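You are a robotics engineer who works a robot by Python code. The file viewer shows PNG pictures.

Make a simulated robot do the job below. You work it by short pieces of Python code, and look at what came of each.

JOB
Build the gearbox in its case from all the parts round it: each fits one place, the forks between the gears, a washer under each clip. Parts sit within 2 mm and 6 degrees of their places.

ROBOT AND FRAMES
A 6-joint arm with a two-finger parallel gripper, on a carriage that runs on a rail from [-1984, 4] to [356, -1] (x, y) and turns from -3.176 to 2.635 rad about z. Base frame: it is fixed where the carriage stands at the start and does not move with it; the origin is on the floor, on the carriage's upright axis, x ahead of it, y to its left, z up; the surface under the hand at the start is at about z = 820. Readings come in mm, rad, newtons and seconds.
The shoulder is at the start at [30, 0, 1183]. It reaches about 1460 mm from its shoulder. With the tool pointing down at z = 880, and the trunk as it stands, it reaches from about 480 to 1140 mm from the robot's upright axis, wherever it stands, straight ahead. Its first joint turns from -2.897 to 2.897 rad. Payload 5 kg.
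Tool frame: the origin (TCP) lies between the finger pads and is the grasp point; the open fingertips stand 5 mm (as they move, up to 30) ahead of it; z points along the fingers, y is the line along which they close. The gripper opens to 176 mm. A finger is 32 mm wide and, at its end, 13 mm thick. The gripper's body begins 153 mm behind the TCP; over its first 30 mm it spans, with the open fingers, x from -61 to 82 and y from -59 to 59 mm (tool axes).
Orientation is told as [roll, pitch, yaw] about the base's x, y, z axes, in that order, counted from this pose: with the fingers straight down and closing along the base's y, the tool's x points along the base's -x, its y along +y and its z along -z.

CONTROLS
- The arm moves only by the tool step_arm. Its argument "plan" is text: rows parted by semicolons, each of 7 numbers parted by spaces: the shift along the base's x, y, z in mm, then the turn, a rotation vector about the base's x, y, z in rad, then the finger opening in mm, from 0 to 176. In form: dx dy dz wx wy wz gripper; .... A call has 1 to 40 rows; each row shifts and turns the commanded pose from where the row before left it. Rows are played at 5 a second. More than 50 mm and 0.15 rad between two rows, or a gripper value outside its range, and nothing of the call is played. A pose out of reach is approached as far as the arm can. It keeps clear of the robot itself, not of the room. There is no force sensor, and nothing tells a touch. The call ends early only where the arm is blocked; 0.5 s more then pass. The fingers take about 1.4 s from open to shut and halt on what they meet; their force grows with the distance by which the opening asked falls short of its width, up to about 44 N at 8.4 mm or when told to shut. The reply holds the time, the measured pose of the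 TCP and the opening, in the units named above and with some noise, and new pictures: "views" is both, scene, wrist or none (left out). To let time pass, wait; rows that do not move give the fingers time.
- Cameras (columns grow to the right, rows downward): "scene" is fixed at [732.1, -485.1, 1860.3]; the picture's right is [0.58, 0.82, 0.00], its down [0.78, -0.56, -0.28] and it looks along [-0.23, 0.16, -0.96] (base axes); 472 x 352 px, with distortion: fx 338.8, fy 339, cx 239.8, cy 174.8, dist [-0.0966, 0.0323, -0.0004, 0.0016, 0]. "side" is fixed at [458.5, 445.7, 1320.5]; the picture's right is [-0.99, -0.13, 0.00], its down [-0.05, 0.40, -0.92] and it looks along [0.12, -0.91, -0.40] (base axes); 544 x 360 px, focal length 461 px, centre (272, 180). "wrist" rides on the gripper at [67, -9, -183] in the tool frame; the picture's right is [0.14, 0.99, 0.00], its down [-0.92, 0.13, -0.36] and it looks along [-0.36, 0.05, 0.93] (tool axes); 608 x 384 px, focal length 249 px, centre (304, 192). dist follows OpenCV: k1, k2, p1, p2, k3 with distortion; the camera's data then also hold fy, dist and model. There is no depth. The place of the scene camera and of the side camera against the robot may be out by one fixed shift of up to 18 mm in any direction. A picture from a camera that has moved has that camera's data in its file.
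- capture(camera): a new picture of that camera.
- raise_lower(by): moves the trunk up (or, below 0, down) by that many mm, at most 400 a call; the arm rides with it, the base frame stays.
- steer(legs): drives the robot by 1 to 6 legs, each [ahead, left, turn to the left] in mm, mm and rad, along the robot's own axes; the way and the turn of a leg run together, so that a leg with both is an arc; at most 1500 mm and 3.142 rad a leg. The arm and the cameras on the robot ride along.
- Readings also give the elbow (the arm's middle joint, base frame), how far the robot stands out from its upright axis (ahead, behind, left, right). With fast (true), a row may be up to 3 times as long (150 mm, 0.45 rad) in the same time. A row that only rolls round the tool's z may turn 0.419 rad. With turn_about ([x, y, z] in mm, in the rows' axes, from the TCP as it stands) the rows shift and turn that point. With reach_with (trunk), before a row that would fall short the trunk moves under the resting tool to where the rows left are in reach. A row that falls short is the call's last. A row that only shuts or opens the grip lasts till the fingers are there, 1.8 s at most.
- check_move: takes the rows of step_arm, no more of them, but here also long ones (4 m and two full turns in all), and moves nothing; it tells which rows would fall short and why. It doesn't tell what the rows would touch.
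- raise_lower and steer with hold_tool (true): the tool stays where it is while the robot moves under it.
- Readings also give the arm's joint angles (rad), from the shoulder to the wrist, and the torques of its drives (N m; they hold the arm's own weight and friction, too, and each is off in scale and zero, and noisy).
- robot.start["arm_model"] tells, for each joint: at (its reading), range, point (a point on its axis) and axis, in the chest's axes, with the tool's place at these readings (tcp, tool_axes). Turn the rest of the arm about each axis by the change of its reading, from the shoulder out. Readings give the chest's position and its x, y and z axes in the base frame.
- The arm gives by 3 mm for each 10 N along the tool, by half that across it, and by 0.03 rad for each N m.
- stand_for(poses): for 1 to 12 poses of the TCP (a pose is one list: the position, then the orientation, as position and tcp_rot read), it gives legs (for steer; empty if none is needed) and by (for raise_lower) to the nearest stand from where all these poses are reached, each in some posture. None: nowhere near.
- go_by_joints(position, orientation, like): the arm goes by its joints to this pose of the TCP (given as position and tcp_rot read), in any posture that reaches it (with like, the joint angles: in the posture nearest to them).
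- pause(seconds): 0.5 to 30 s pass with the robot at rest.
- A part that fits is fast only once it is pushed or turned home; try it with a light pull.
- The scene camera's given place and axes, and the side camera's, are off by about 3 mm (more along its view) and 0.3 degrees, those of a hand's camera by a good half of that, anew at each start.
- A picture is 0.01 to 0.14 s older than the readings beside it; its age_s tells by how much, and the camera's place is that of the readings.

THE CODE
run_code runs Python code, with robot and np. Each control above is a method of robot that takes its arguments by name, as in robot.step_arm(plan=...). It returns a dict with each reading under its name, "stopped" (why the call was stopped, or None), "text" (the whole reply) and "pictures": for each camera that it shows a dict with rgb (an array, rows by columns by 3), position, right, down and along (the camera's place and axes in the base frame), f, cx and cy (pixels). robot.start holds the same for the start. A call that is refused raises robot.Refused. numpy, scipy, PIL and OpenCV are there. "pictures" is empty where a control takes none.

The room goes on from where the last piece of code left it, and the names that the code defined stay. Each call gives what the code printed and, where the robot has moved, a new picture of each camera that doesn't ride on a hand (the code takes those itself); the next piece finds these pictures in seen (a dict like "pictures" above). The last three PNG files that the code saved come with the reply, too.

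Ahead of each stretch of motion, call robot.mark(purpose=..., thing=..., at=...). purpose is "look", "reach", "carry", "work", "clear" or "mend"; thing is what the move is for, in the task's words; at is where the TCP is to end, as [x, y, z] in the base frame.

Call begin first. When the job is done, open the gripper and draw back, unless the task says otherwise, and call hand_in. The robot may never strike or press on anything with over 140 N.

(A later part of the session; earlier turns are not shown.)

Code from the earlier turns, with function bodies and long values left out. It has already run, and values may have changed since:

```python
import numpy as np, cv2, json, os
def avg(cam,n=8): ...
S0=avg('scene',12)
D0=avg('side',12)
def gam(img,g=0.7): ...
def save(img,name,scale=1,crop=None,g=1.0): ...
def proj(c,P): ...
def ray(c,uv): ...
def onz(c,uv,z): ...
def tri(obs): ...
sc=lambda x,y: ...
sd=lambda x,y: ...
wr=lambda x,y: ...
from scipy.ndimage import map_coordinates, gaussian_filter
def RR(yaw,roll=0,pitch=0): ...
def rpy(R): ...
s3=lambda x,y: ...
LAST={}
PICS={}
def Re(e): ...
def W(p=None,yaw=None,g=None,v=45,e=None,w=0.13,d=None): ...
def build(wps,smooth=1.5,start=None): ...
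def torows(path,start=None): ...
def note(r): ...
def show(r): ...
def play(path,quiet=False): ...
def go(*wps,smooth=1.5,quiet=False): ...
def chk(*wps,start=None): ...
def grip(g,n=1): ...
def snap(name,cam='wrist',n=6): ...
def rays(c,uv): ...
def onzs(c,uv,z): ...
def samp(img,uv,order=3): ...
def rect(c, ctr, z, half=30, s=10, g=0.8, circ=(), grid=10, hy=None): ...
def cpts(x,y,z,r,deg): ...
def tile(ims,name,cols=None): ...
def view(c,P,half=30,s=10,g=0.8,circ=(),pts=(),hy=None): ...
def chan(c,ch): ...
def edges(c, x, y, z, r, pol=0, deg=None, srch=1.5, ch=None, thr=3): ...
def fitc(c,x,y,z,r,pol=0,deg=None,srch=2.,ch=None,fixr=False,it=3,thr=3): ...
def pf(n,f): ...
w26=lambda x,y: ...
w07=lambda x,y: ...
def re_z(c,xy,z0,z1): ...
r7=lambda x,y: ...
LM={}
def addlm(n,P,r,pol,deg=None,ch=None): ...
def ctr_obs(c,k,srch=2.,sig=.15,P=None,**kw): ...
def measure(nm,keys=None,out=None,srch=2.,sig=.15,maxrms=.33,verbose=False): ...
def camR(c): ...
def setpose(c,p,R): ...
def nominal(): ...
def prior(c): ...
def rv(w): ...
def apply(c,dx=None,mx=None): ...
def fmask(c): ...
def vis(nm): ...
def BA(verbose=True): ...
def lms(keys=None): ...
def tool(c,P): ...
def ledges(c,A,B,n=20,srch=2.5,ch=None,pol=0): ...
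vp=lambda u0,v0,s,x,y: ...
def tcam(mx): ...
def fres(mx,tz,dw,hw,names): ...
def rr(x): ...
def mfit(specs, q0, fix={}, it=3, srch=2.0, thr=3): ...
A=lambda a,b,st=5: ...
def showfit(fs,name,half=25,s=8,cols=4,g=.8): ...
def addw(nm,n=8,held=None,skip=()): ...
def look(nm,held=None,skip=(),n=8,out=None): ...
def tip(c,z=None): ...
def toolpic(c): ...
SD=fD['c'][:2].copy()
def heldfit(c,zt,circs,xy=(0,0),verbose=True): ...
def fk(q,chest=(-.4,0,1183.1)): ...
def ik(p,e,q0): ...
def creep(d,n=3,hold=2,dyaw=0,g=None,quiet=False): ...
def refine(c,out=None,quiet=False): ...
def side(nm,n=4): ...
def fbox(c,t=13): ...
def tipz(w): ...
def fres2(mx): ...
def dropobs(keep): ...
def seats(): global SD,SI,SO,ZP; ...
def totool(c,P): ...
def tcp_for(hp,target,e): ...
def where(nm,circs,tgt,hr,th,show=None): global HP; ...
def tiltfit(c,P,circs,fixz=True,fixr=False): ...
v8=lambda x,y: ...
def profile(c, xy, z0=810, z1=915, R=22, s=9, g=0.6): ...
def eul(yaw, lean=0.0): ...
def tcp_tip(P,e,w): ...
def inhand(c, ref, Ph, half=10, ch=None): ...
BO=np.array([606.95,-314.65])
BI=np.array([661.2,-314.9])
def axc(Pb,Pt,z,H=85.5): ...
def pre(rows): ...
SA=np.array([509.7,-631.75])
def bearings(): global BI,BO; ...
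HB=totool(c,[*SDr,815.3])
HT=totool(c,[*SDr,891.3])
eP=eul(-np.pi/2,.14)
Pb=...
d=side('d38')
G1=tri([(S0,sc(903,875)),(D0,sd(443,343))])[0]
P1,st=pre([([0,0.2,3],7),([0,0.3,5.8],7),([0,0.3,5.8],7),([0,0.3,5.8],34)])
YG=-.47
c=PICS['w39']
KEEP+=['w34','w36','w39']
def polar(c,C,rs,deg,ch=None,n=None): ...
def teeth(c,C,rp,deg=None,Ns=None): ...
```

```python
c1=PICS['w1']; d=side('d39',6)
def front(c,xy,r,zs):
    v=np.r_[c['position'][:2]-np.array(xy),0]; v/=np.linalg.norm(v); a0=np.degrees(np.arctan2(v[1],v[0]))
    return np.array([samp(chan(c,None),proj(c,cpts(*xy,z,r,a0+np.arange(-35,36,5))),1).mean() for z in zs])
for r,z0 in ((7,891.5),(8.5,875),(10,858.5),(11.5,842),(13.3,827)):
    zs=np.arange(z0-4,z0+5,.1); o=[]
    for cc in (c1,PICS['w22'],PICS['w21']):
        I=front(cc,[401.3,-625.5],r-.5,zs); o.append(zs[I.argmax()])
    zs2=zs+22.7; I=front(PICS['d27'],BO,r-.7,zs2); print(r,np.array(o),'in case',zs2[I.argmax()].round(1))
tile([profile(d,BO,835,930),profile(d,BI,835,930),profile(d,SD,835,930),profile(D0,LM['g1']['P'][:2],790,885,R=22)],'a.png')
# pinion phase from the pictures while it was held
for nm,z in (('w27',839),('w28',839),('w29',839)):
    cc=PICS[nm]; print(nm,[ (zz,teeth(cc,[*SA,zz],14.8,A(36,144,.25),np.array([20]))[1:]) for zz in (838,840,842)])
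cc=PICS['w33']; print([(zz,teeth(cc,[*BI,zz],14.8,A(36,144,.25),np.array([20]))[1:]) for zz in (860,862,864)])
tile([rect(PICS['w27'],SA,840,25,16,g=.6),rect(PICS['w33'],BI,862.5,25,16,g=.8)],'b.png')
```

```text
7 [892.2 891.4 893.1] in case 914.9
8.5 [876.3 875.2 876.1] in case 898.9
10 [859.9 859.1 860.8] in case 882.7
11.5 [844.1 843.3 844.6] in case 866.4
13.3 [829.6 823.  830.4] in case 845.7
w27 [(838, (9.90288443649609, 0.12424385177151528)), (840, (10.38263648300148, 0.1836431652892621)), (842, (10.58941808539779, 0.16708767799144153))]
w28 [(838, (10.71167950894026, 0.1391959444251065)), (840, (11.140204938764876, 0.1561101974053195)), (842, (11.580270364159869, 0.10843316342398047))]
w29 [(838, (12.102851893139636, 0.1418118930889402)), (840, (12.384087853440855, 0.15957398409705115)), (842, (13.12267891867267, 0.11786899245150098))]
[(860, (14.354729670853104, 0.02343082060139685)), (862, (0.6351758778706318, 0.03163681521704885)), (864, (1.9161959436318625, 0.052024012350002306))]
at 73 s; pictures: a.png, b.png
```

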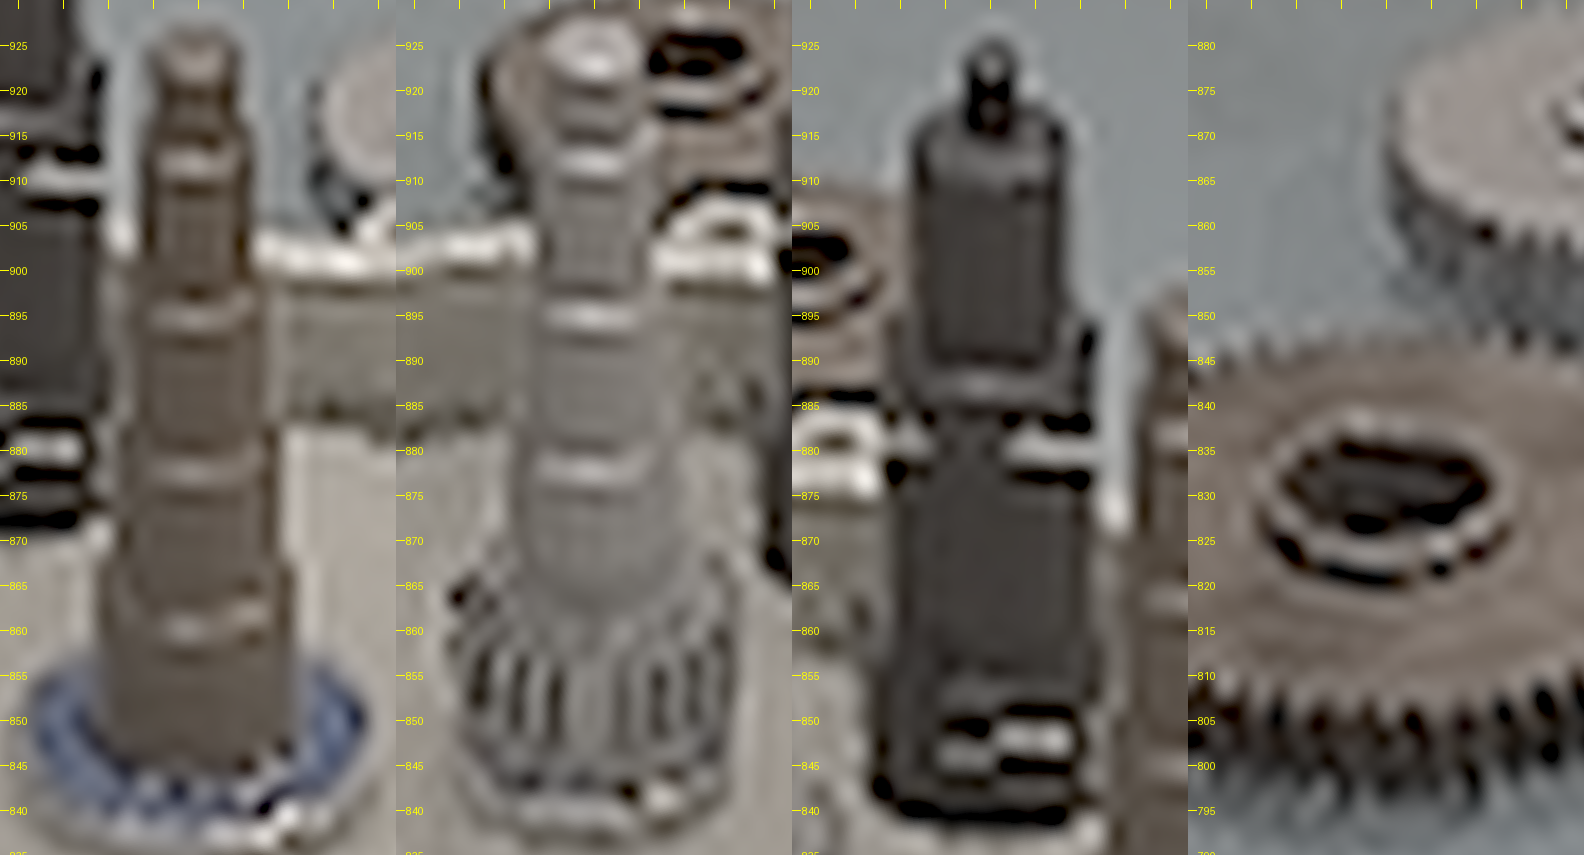

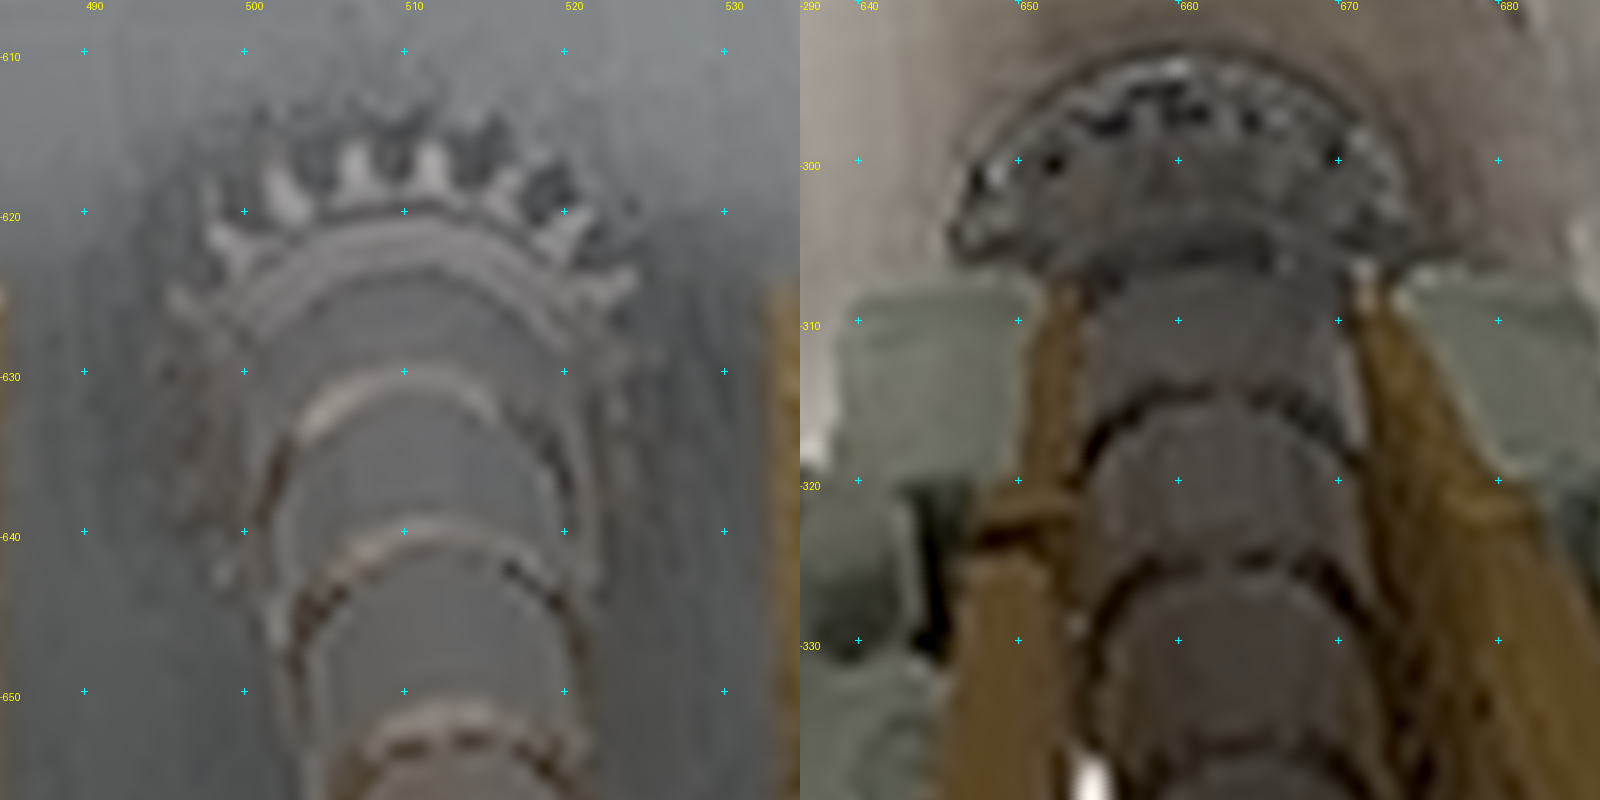

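```python
ims=[]
for nm in ('w36','w38'):
    cc=PICS[nm]; print(nm,[(zz,teeth(cc,[*BI,zz],14.8,A(60,200,.25),np.array([20]))[1:]) for zz in (861,863,865)]); ims.append(rect(cc,BI,863.5,25,16,g=.9,circ=[(*BI,863.5,16.5)]))
tile(ims,'a.png')
c=PICS['w39']; f=fitc(c,*LM['g1']['P'][:2],830.9,12,1); pf('g1',f); G1=f['c'][:3]
print([teeth(c,[*G1[:2],z],38.7,None,np.array([52])) for z in (827,828,829)])
```

```text
w36 [(861, (11.369926160211916, 0.12330571755395307)), (863, (12.550949342409996, 0.10395290892354532)), (865, (14.067386934982455, 0.10116543969521312))]
w38 [(861, (12.39792296410601, 0.11793038755027364)), (863, (13.931903041232193, 0.11428910663822517)), (865, (15.244993804605086, 0.13006673537387897))]
g1 [ 815.55 -371.63  830.9    12.29] d=24.58 rms 0.21 72
[(52, 4.016032783987161, 0.10363777247760353), (52, 3.9738651128734137, 0.12035219362263437), (52, 3.9346680621819585, 0.12600806553609098)]
at 73 s; pictures: a.png
```

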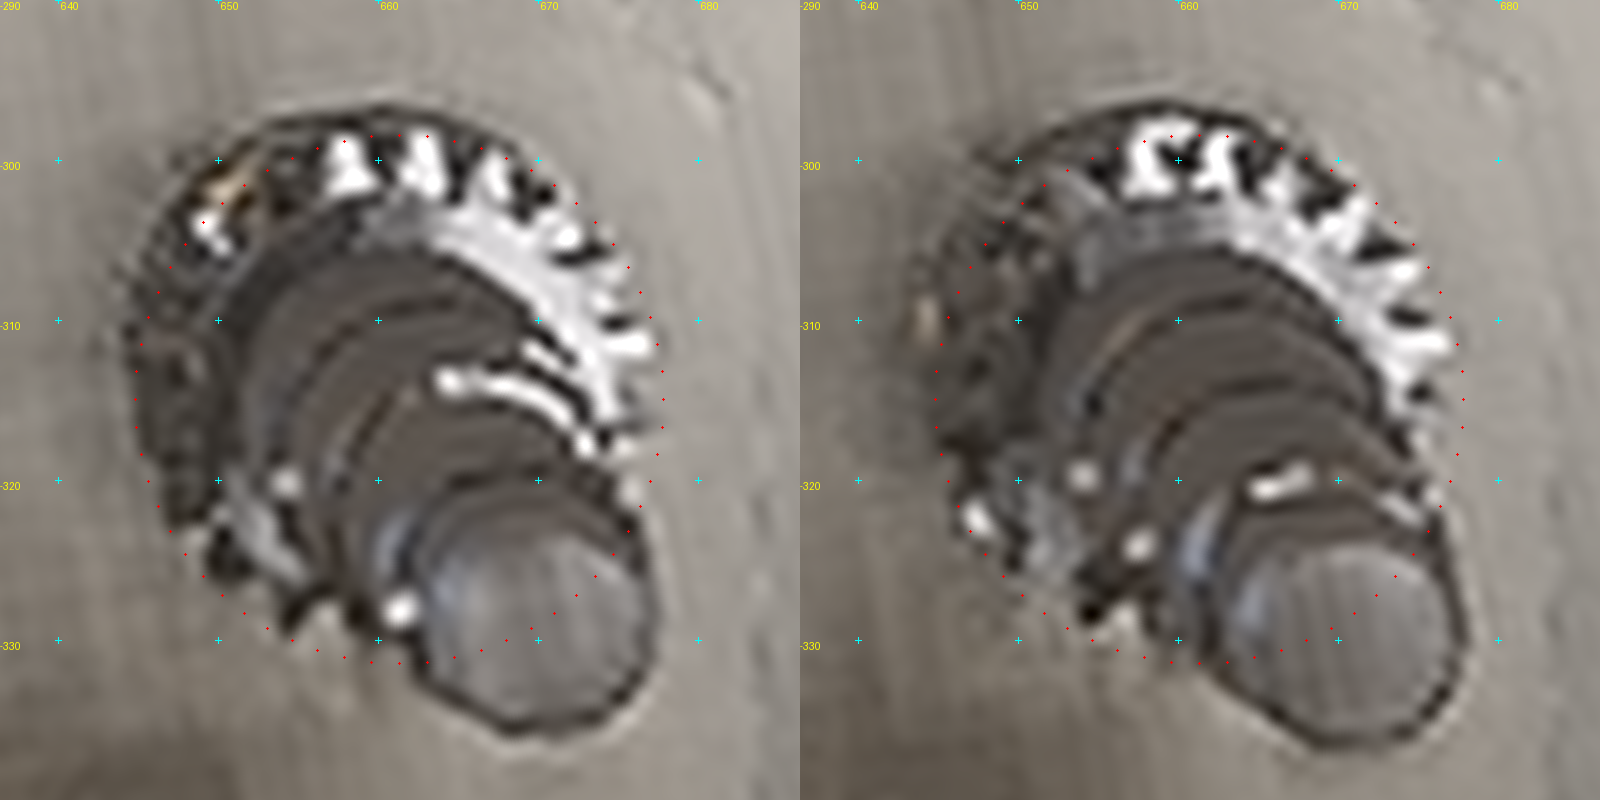

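```python
p=np.array([G1[0],G1[1],823.8+tipz(80.5)])+[0.5,0.1,0.8]
r=go(W(p+[0,0,14],g=94,v=22),W(p,v=9),W(p))
c=look('w40'); print('tip',tip(c),'tip closed z',c['pt'][2]-tipz(80.5)); f=fitc(c,*G1,12.2,1); pf('g1',f); print(totool(c,f['c']))
view(c,G1,65,7,pts=[fbox(c)]).save('a.png')
```

```text
t=74.7 pos [ 815.9 -370.9  855.9] err [-0.15  0.63 -0.88] rot [-0.002, 0.005, -0.472] rerr(mrad) [ 0.  5. -2.] w 94.5 tau [-0.23, -68.66, 1.51, -14.73, 0.36, -0.37, 0.07] 
w40 pt [ 816.18 -371.92  855.42] err [ 0.13 -0.39 -1.36] rerr [-1.  3. -1.] dx [ 0.3 -0.9  0.4 -0.7 -1.4  0.3] n 7 rms 0.16
tip [ 816.08 -371.95  824.69] tip closed z 823.2365550243832
g1 [ 815.48 -371.67  830.9    12.17] d=24.33 rms 0.23 72
[ 0.68 -0.04 24.52]
at 75 s; pictures: scene, side, a.png
```

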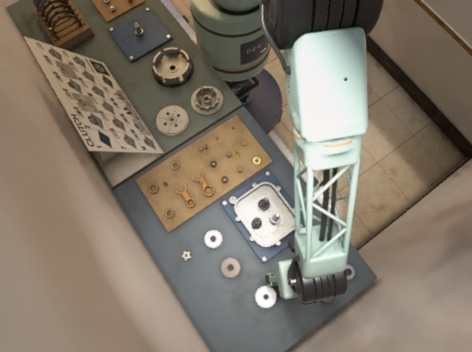

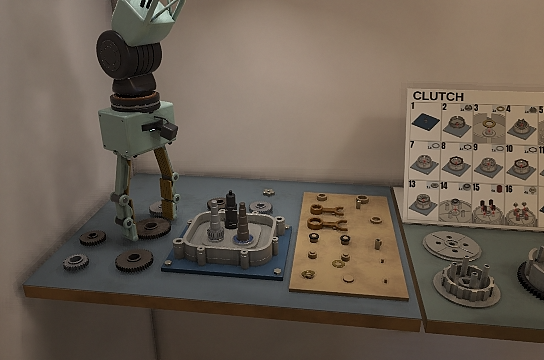

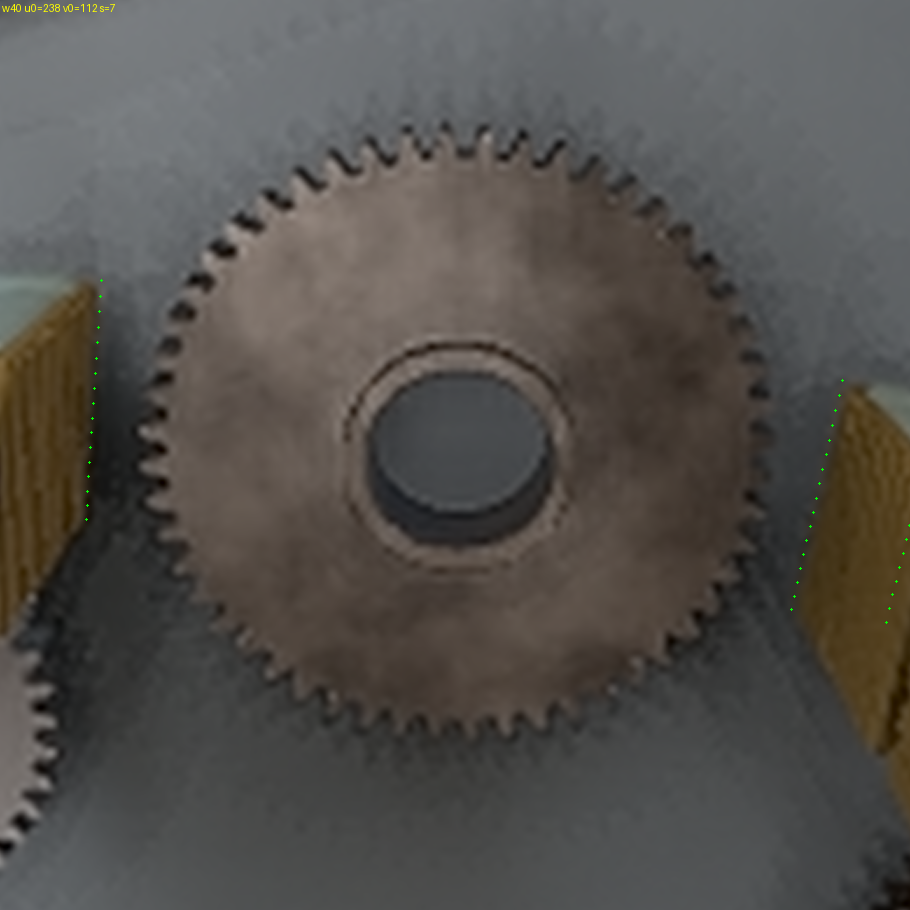

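```python
r=grip(69)
LM['g1']['alive']=False
c=look('w41',held=(42,24,40)); f=fitc(c,*G1,12.2,1); pf('g1',f); HP=totool(c,f['c']); print(HP,teeth(c,[*f['c'][:2],828.3],38.7,None,np.array([52])))
assert 78<LAST['width']<82
GB=[(12.2,1,None)]
eP=eul(YG+.025); p=tcp_for(HP,[*BO,923.5+8+15.3],eP)+[0.5,0,0.5]
robot.mark(purpose='carry',thing='biggest brown gear',at=list(np.round(tcp_for(HP,[*BO,866.8],eP),1)))
r=go(W(d=[0,0,30],v=22),W(d=[-30,8,70],v=42),W(p+[95,-25,8],e=eP,v=45),W(p+[12,-3,4],v=40),W(p,v=12),W(p))
c,P,off=where('w42',GB,BO,42,15.3,'a.png')
```

```text
t=75.6 pos [ 816.  -370.7  855.7] err [-0.05  0.83 -1.08] rot [-0.001, 0.003, -0.472] rerr(mrad) [ 0.  3. -2.] w 76.6 tau [0.15, -69.29, 1.42, -15.37, 0.33, -0.28, -0.23] 
w41 pt [ 816.3  -371.79  855.16] err [ 0.25 -0.26 -1.62] rerr [ 1.  3. -1.] dx [ 0.3 -0.9  0.3  0.4 -0.3 -0.2] n 5 rms 0.19
g1 [ 815.59 -371.5   830.9    12.15] d=24.30 rms 0.22 72
[ 0.69 -0.05 24.26] (52, 3.8761087129719685, 0.10044320398089157)
Traceback (most recent call last):
  File "code58", line 5, in <module>
    assert 78<LAST['width']<82
           ^^^^^^^^^^^^^^^^^^^
AssertionError
at 76 s; pictures: scene, side
```

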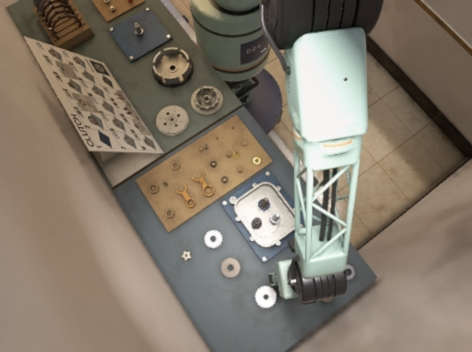

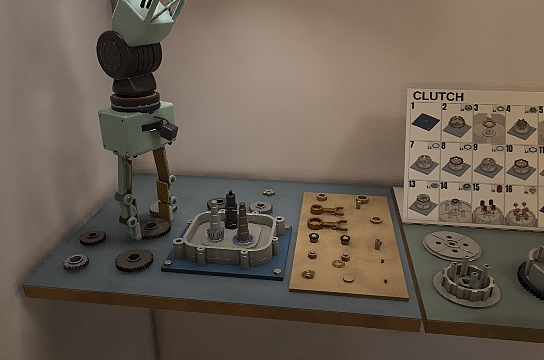

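```python
view(c,G1,65,6,pts=[fbox(c)]).save('b.png')
GB=[(12.2,1,None)]
eP=eul(YG+.026); p=tcp_for(HP,[*BO,923.5+8+15.3],eP)+[0.5,0,0.5]
robot.mark(purpose='carry',thing='biggest brown gear',at=list(np.round(tcp_for(HP,[*BO,866.8],eP),1)))
r=go(W(d=[0,0,30],v=22),W(d=[-30,8,70],v=42),W(p+[95,-25,8],e=eP,v=45),W(p+[12,-3,4],v=40),W(p,v=12),W(p))
c,P,off=where('w42',GB,BO,42,15.3,'a.png')
```

```text
t=77.9 pos [ 606.3 -316.2  970. ] err [-1.94 -1.31 -1.56] rot [-0.003, 0.001, -0.444] rerr(mrad) [-2.  2.  0.] w 76.6 tau [0.97, -54.77, 2.16, -12.49, 0.22, -0.31, -0.25] 
w42 pt [ 606.32 -316.62  969.55] err [-1.92 -1.73 -2.01] rerr [-1.  1.  1.] dx [ 0.1 -0.5 -0.1  0.5 -1.7  0.5] n 13 rms 0.08
held [ 605.52 -316.38  945.29] HP [ 0.81 -0.1  24.26] d [24.87] OFF [-1.57 -1.75] bottom 929.99
at 78 s; pictures: scene, side, b.png, a.png
```

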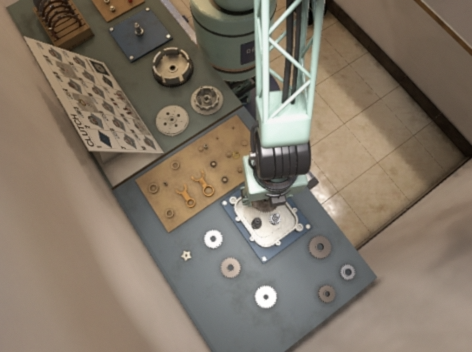

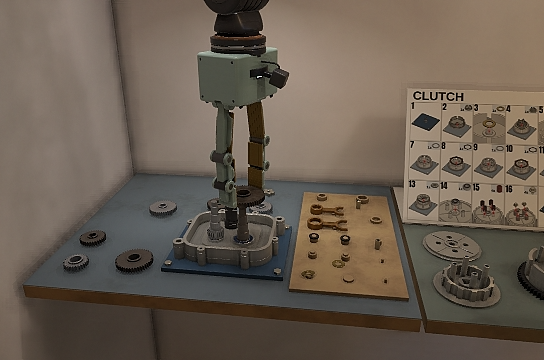

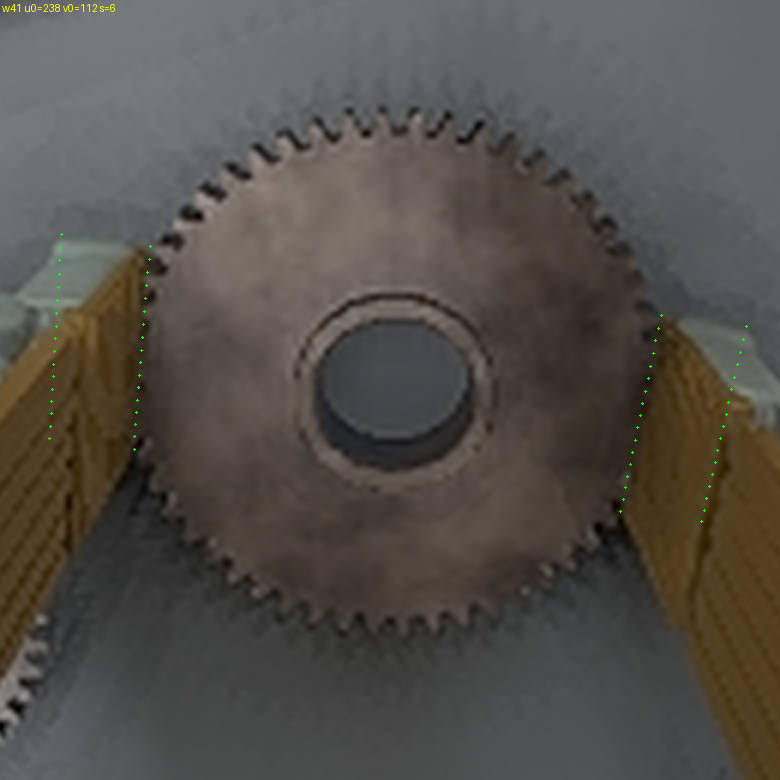

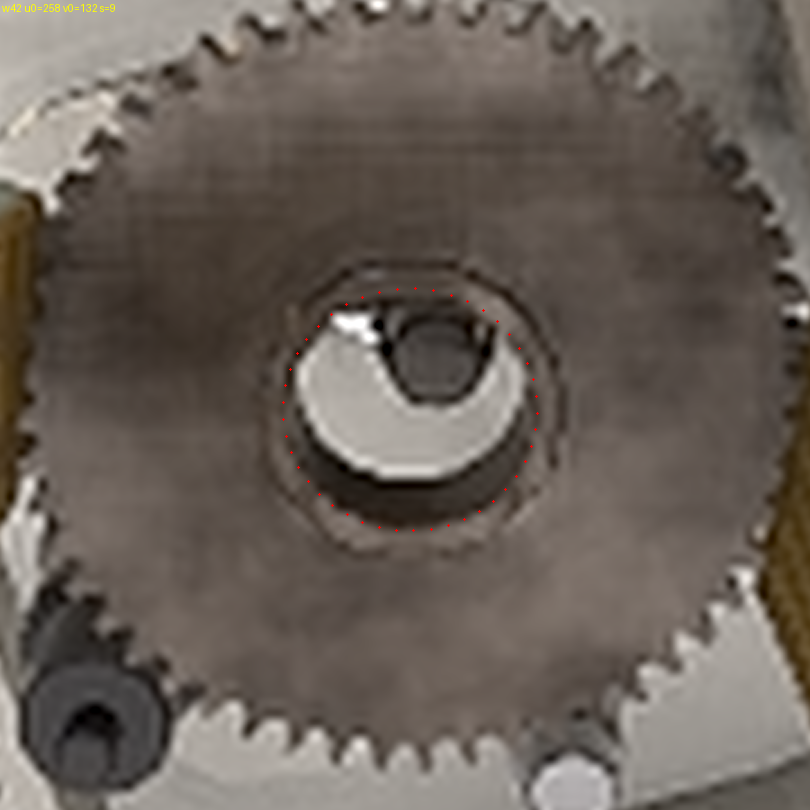

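```python
HP0=np.array([0.7,-0.05,24.26])
def where2(nm,tgt,hr,th,rb,show=None,n=8,half=50):
    c=look(nm,held=(hr,HP0[2]-1,HP0[2]+th),n=n); P=tool(c,HP0)[0]; off=P[:2]-tgt[:2]
    try: f=fitc(c,*P,rb,1,srch=1.2); sl=f['c'][:2]-P[:2]
    except Exception: f=dict(c=np.r_[P,rb],rms=9); sl=np.zeros(2)
    print('held',P,'OFF',off,'bottom %.2f'%(P[2]-th),'| bore fit shift',sl,'d %.2f rms %.2f'%(2*f['c'][3],f['rms']))
    if show: view(c,P,half,450/half,circ=[(*P,rb)]).save(show)
    return c,P,off
r=go(W(d=[0.2,0.3,-20],v=12),W(d=[0,0,-32],v=16),W(d=[0,0,-9],v=7),W(d=[0,0,0]))
c,P,off=where2('w43',BO,42,15.3,12.2,'a.png')
```

```text
t=79.7 pos [ 607.2 -315.   910.6] err [-1.24 -0.41  0.04] rot [-0.005, 0.001, -0.444] rerr(mrad) [-4.  3.  0.] w 76.6 tau [0.87, -56.31, 1.81, -10.3, 0.35, -0.21, -0.12] 
w43 pt [ 607.25 -315.14  909.76] err [-1.19 -0.55 -0.8 ] rerr [-2.  2.  1.] dx [ 0.2  0.6 -0.4  0.5 -2.   1.2] n 11 rms 0.10
held [ 606.56 -314.93  885.5 ] OFF [-0.53 -0.3 ] bottom 870.20 | bore fit shift [ 0.15 -0.24] d 25.11 rms 0.45
at 80 s; pictures: scene, side, a.png
```

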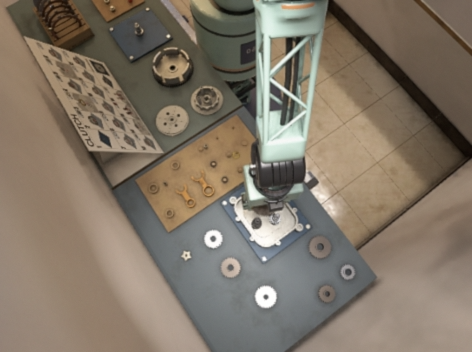

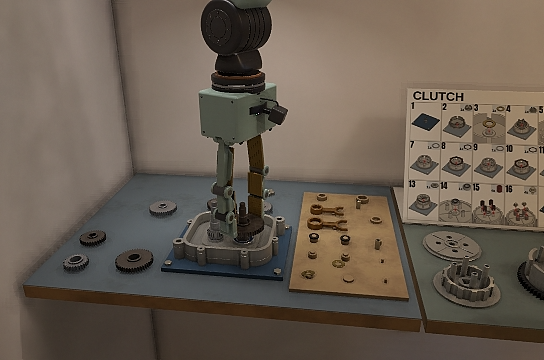

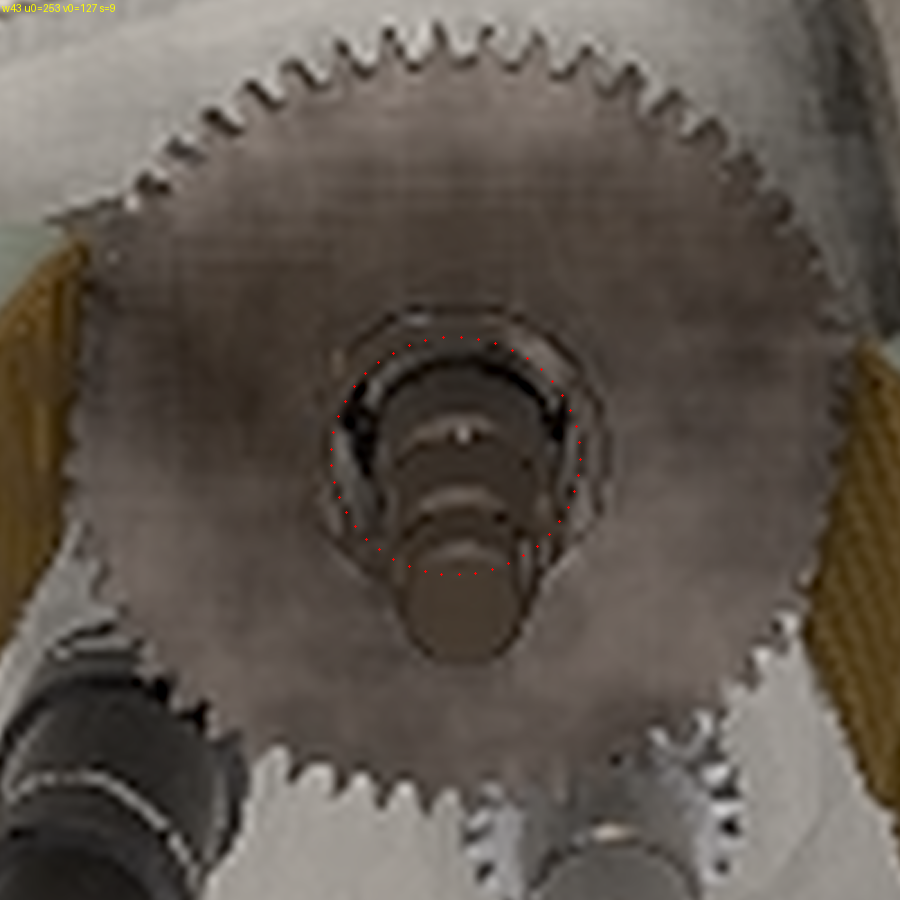

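```python
r=creep([0.1,0.1,-10],4,0)
c,P,off=where2('w44',BO,42,15.3,12.2)
if c['err'][2]<2.5:
    r=creep([0,0,-10.5],4,1)
    c,P,off=where2('w45',BO,42,15.3,12.2,'a.png'); print('tip',tip(c))
```

```text
t=80.6 pos [ 607.  -314.3  900.9] err [-1.54  0.19  0.34] rot [-0.003, 0.003, -0.444] rerr(mrad) [-1.  4.  0.] w 76.6 tau [-0.44, -55.71, 0.88, -11.61, 0.17, -0.26, 0.16] 
w44 pt [ 606.98 -314.83  899.31] err [-1.56 -0.34 -1.25] rerr [-2.  2.  1.] dx [ 0.5 -0.5 -1.1  0.6 -1.4 -0. ] n 10 rms 0.09
held [ 606.28 -314.61  875.05] OFF [-0.81  0.03] bottom 859.75 | bore fit shift [ 0.14 -0.11] d 24.64 rms 0.42
t=81.9 pos [ 608.  -314.4  891. ] err [-0.54  0.09  0.94] rot [-0.002, 0.003, -0.444] rerr(mrad) [-1.  4.  0.] w 76.6 tau [2.1, -53.49, 2.34, -10.38, -0.23, -0.27, -0.03] 
w45 pt [ 607.83 -315.12  891.  ] err [-0.71 -0.64  0.94] rerr [1. 1. 1.] dx [ 0.2 -0.1 -0.1  1.  -1.8  0.7] n 9 rms 0.09
held [ 607.15 -314.84  866.74] OFF [ 0.06 -0.2 ] bottom 851.44 | bore fit shift [-0.25  0.54] d 23.35 rms 0.42
tip [ 607.79 -315.08  858.51]
at 82 s; pictures: scene, side, a.png
```

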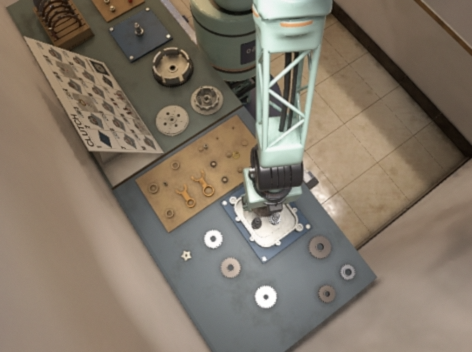

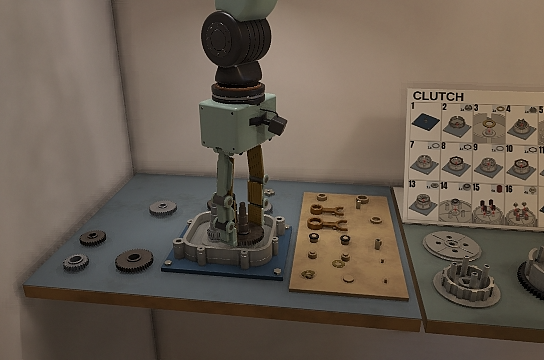

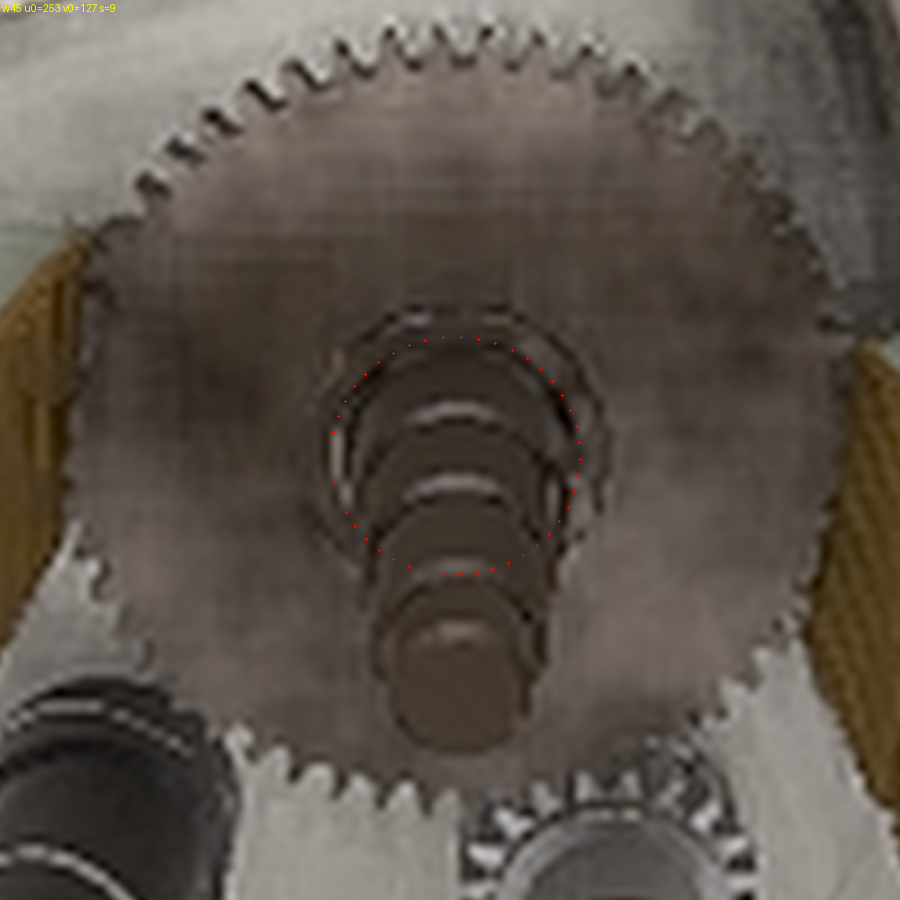

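```python
FB=LM['forkB']['P'].copy()
robot.mark(purpose='clear',thing='biggest brown gear',at=[600,-316,960])
P1,st=pre([([0,0,1.2],69),([0,0,1.8],80),([0,0,3.5],87)])
play(np.r_[P1,build([W(d=[0,0,30],v=20),W(d=[-14,4,38],v=30)],.8,st)],True)
robot.mark(purpose='reach',thing='big fork',at=[FB[0],FB[1],862])
r=go(W([560,-320,968],v=40,g=76),W([FB[0]+12,FB[1]+12,925],yaw=0,g=52,v=42),W([FB[0],FB[1],885],g=46,v=22),W([FB[0],FB[1],885]))
c=look('w46',n=14); print('tip',tip(c)); d=side('d46')
rect(c,(445,-424),832.7,50,14,hy=30).save('a.png')
view(d,[630,-330,875],45,11,g=.65).save('b.png')
```

```text
t=86.2 pos [ 472.7 -425.7  886.1] err [ 0.01 -1.41  1.1 ] rot [-0.001, -0.002, 0.001] rerr(mrad) [-1. -2.  1.] w 46.9 tau [-0.87, -51.41, 1.76, -8.86, 0.46, -0.27, -0.02] 
w46 pt [ 471.64 -425.86  884.78] err [-1.05 -1.57 -0.22] rerr [ 0. -2. -0.] dx [-0.2  0.5 -1.3  0.5  0.8 -0.4] n 7 rms 0.08
tip [ 471.7  -425.86  851.41]
at 86 s; pictures: scene, side, a.png, b.png
```

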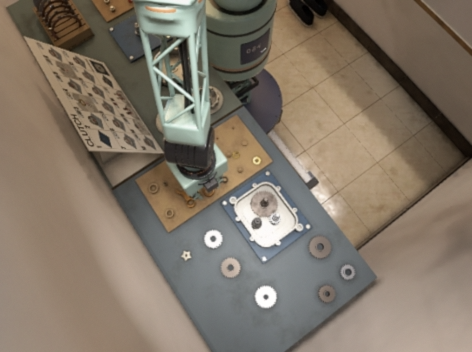

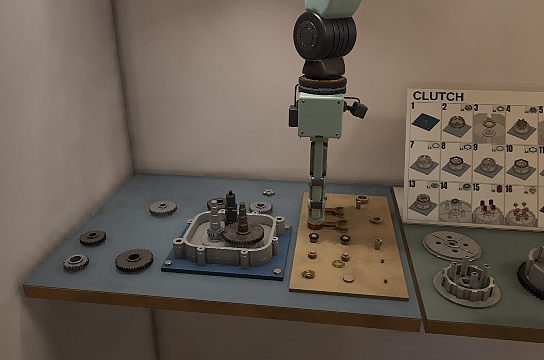

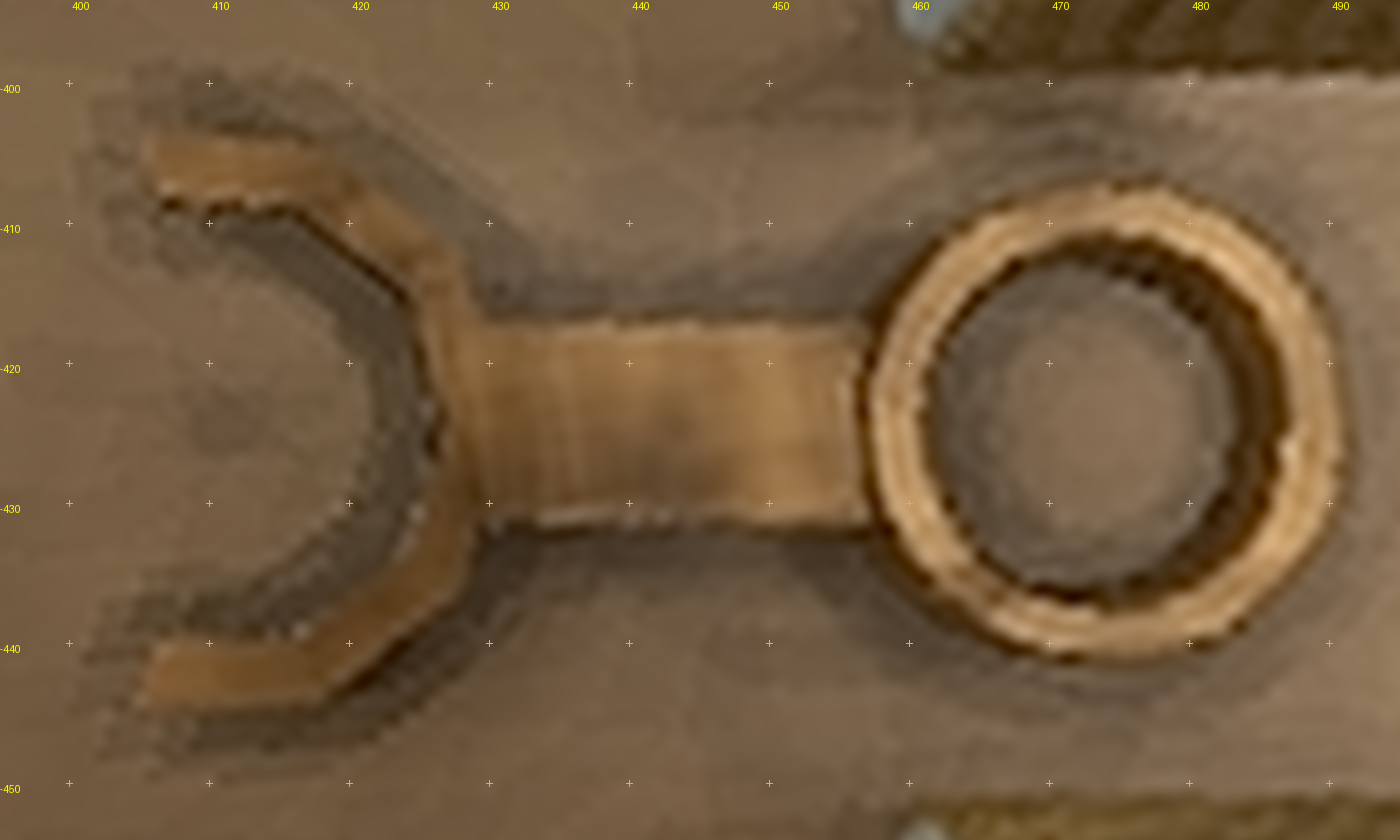

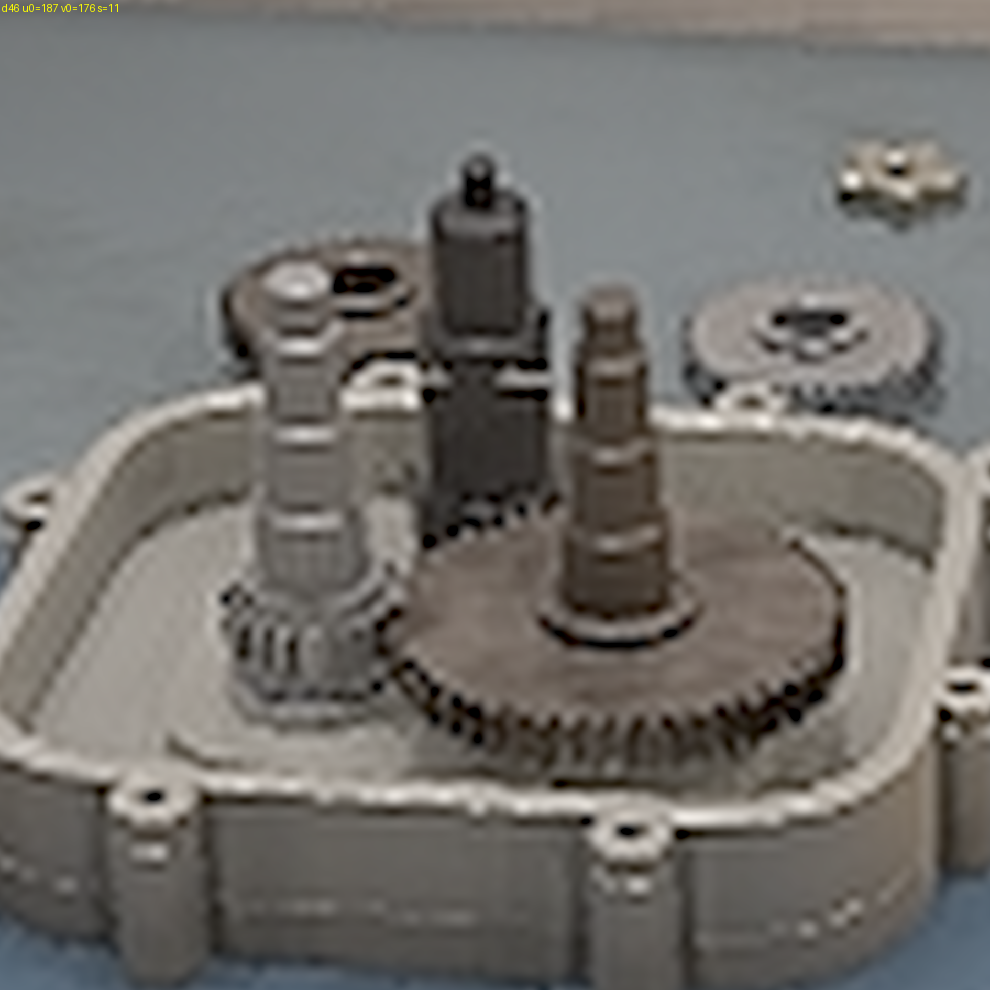

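```python
f=fitc(c,*FB[:2],837.3,13.1,1); pf('ring',f); FB=f['c'][:3]
p=np.array([FB[0],FB[1],829.3+tipz(32)])+[0.7,0.3,0.6]
r=go(W(p,g=44,v=9),W(p))
c=look('w47'); print('tip',tip(c),totool(c,FB))
```

```text
ring [ 472.62 -424.4   837.3    13.17] d=26.35 rms 0.22 72
t=87.7 pos [ 472.5 -425.4  862.5] err [-0.82 -1.3  -0.3 ] rot [-0.002, 0.0, 0.001] rerr(mrad) [-2. -0.  1.] w 44.8 tau [0.25, -54.03, 0.83, -7.19, 0.5, -0.15, -0.01] 
w47 pt [ 472.51 -424.67  862.11] err [-0.81 -0.57 -0.68] rerr [-2.  0. -0.] dx [-0.2  0.1 -0.3 -1.3  0.9 -1.5] n 6 rms 0.05
tip [ 472.49 -424.74  828.77] [-0.12  0.33 24.81]
at 88 s; pictures: scene, side
```

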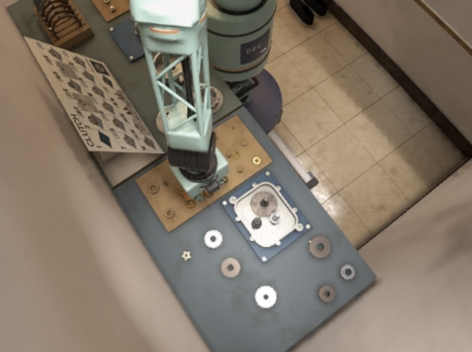

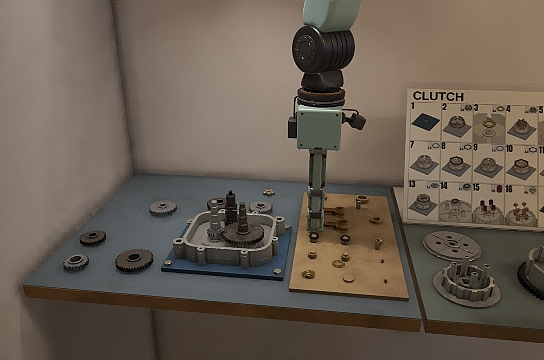

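```python
P1,st=pre([([0,0,0],37),([0,0,0],21)]); play(P1)
LM['forkB']['alive']=False
c=look('w48',held=(17,24,40),n=12); f=fitc(c,*FB,13.1,1); pf('ring',f); HP0=totool(c,f['c']); print(HP0)
def forkdir(c,P,ang,L0,L1,hw,dz=-4.6,verbose=True,ch=(1,0,-1)):
    # lateral offset of the prongs' edges from the line through the ring's centre along ang
    u=np.array([np.cos(ang),np.sin(ang),0]); n=np.array([-u[1],u[0],0]); Q=np.array(P)+[0,0,dz]; o=[]; pts=[]
    for y in hw:
        for s in (-1,1):
            uv=ledges(c,Q+u*L0+n*s*y,Q+u*L1+n*s*y,12,2.,ch); X=onzs(c,uv,Q[2])-Q; o.append(np.median(X@n)); pts.append(uv)
    o=np.array(o); m=o.reshape(-1,2).mean(1)
    if verbose: print('edges',o,'mid',m,'deg',np.degrees(m/((L0+L1)/2)))
    return ang+m.mean()/((L0+L1)/2),pts
a,pts=forkdir(PICS['w47'],FB,np.pi,58,65.5,(15.6,20.4)); a2,pts2=forkdir(c,f['c'][:3],np.pi,58,65.5,(15.6,20.4)); forkdir(c,f['c'][:3],np.pi,20,40,(7.2,))
view(c,f['c'][:3]+[-30,0,0],45,10,pts=pts2,circ=[f['c']],hy=65).save('a.png')
```

```text
t=88.7 pos [ 472.5 -425.5  862.4] err [-0.82 -1.4  -0.4 ] rot [-0.001, 0.0, 0.001] rerr(mrad) [-1. -0.  1.] w 33.1 tau [-0.12, -54.0, 1.46, -6.66, 0.32, -0.37, -0.06] 
w48 pt [ 472.53 -424.77  862.03] err [-0.78 -0.67 -0.77] rerr [-2.  1. -0.] dx [-0.2  0.1 -0.3 -1.6  1.7 -1.4] n 5 rms 0.06
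ring [ 472.45 -424.9   837.3    13.18] d=26.36 rms 0.23 72
[ 0.06 -0.1  24.73]
edges [-15.91  15.26 -20.54  19.94] mid [-0.33 -0.3 ] deg [-0.3  -0.28]
edges [-16.46  14.79 -21.04  19.5 ] mid [-0.83 -0.77] deg [-0.77 -0.72]
edges [-7.48  6.69] mid [-0.4] deg [-0.76]
at 89 s; pictures: scene, side, a.png
```

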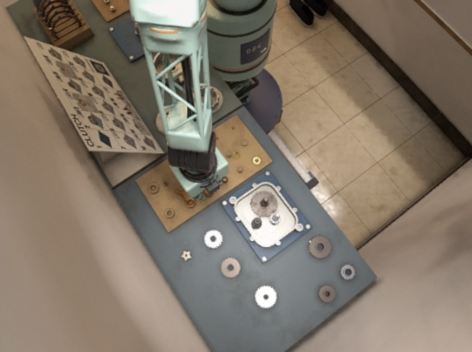

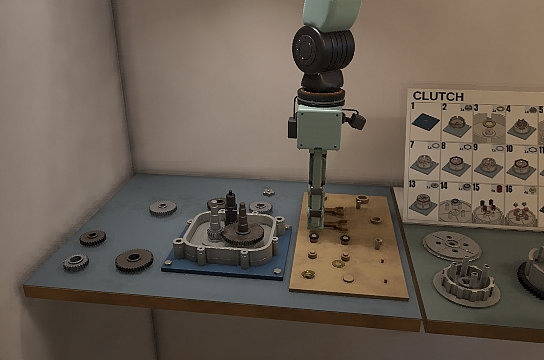

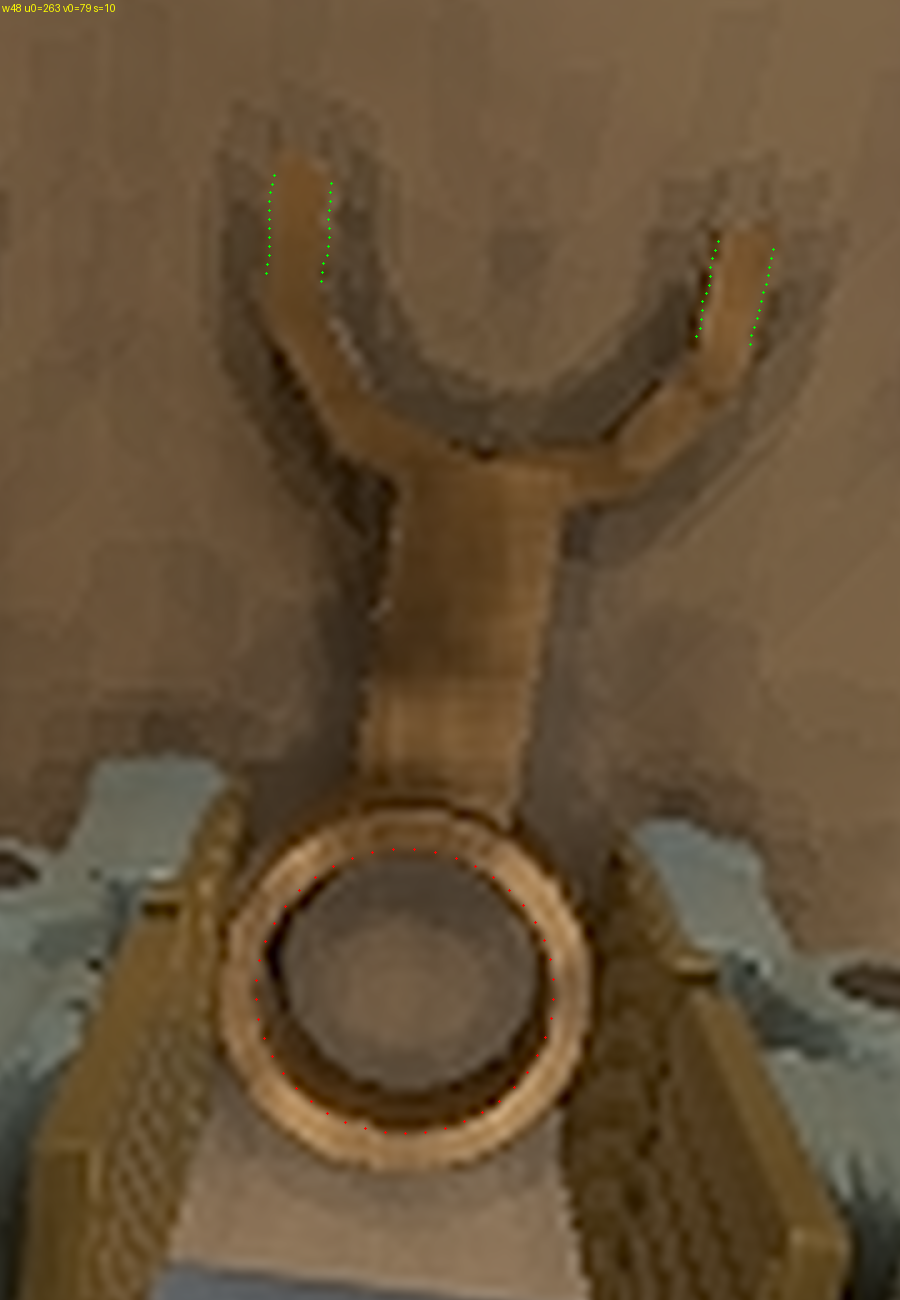

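```python
FA=a2-rpy(c['Rt'])[2]   # fork direction against the hand's yaw
aT=np.arctan2(*(BO-SD)[::-1]); eP=eul(aT-FA); print(np.degrees([FA,aT,eP[2]]))
p=tcp_for(HP0,[*SD,923.5+7+14],eP)+[0.7,0,0.8]
robot.mark(purpose='carry',thing='big fork',at=list(np.round(tcp_for(HP0,[*SD,874],eP),1)))
r=go(W(d=[0,0,28],v=20),W(d=[25,5,70],yaw=-.2,v=42),W(p+[-60,-22,8],yaw=-.75,v=42),W(p+[-8,-3,3],e=eP,v=35),W(p,v=10),W(p))
c,P,off=where2('w49',SD,17,14,13.1); forkdir(c,P,aT,58,65.5,(15.6,20.4))
for nm in ('w42','w43','w45'):
    cc=PICS[nm]
    try: pf(nm+' drum top',fitc(cc,*SD,913.6,9.2,0,srch=2,deg=A(150,390)))
    except Exception as e: print(e)
tile([view(c,P+[-15,22,0],45,8,circ=[(*P,13.1),(*SD,913.6,9.4),(*BO,923.4,5.3)],hy=65),view(PICS['w42'],[*SD,913.6],22,16,g=.6,circ=[(*SD,913.6,9.4),(*SD,923,3)])],'a.png')
```

```text
[179.27 123.02 -56.25]
t=91.5 pos [ 641.6 -366.1  969.7] err [-0.22  0.72 -0.33] rot [0.001, 0.0, -0.982] rerr(mrad) [ 1. -1. -0.] w 33.1 tau [-1.03, -56.48, 0.95, -14.14, 0.4, -0.32, -0.05] 
w49 pt [ 641.99 -366.65  969.11] err [ 0.16  0.18 -0.92] rerr [ 1. -1. -2.] dx [ 0.4 -0.5 -0.7  0.9  0.1 -1.3] n 12 rms 0.10
held [ 641.9  -366.63  944.38] OFF [0.89 0.19] bottom 930.38 | bore fit shift [-0.78 -0.74] d 25.95 rms 0.42
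edges [-15.7   15.4  -20.32  20.16] mid [-0.15 -0.08] deg [-0.14 -0.07]
w42 drum top [ 641.49 -367.77  913.6     8.75] d=17.49 rms 0.34 47
w43 drum top [ 640.95 -367.09  913.6     9.52] d=19.04 rms 0.36 41
w45 drum top [ 640.86 -367.13  913.6     9.47] d=18.93 rms 0.27 40
at 92 s; pictures: scene, side, a.png
```

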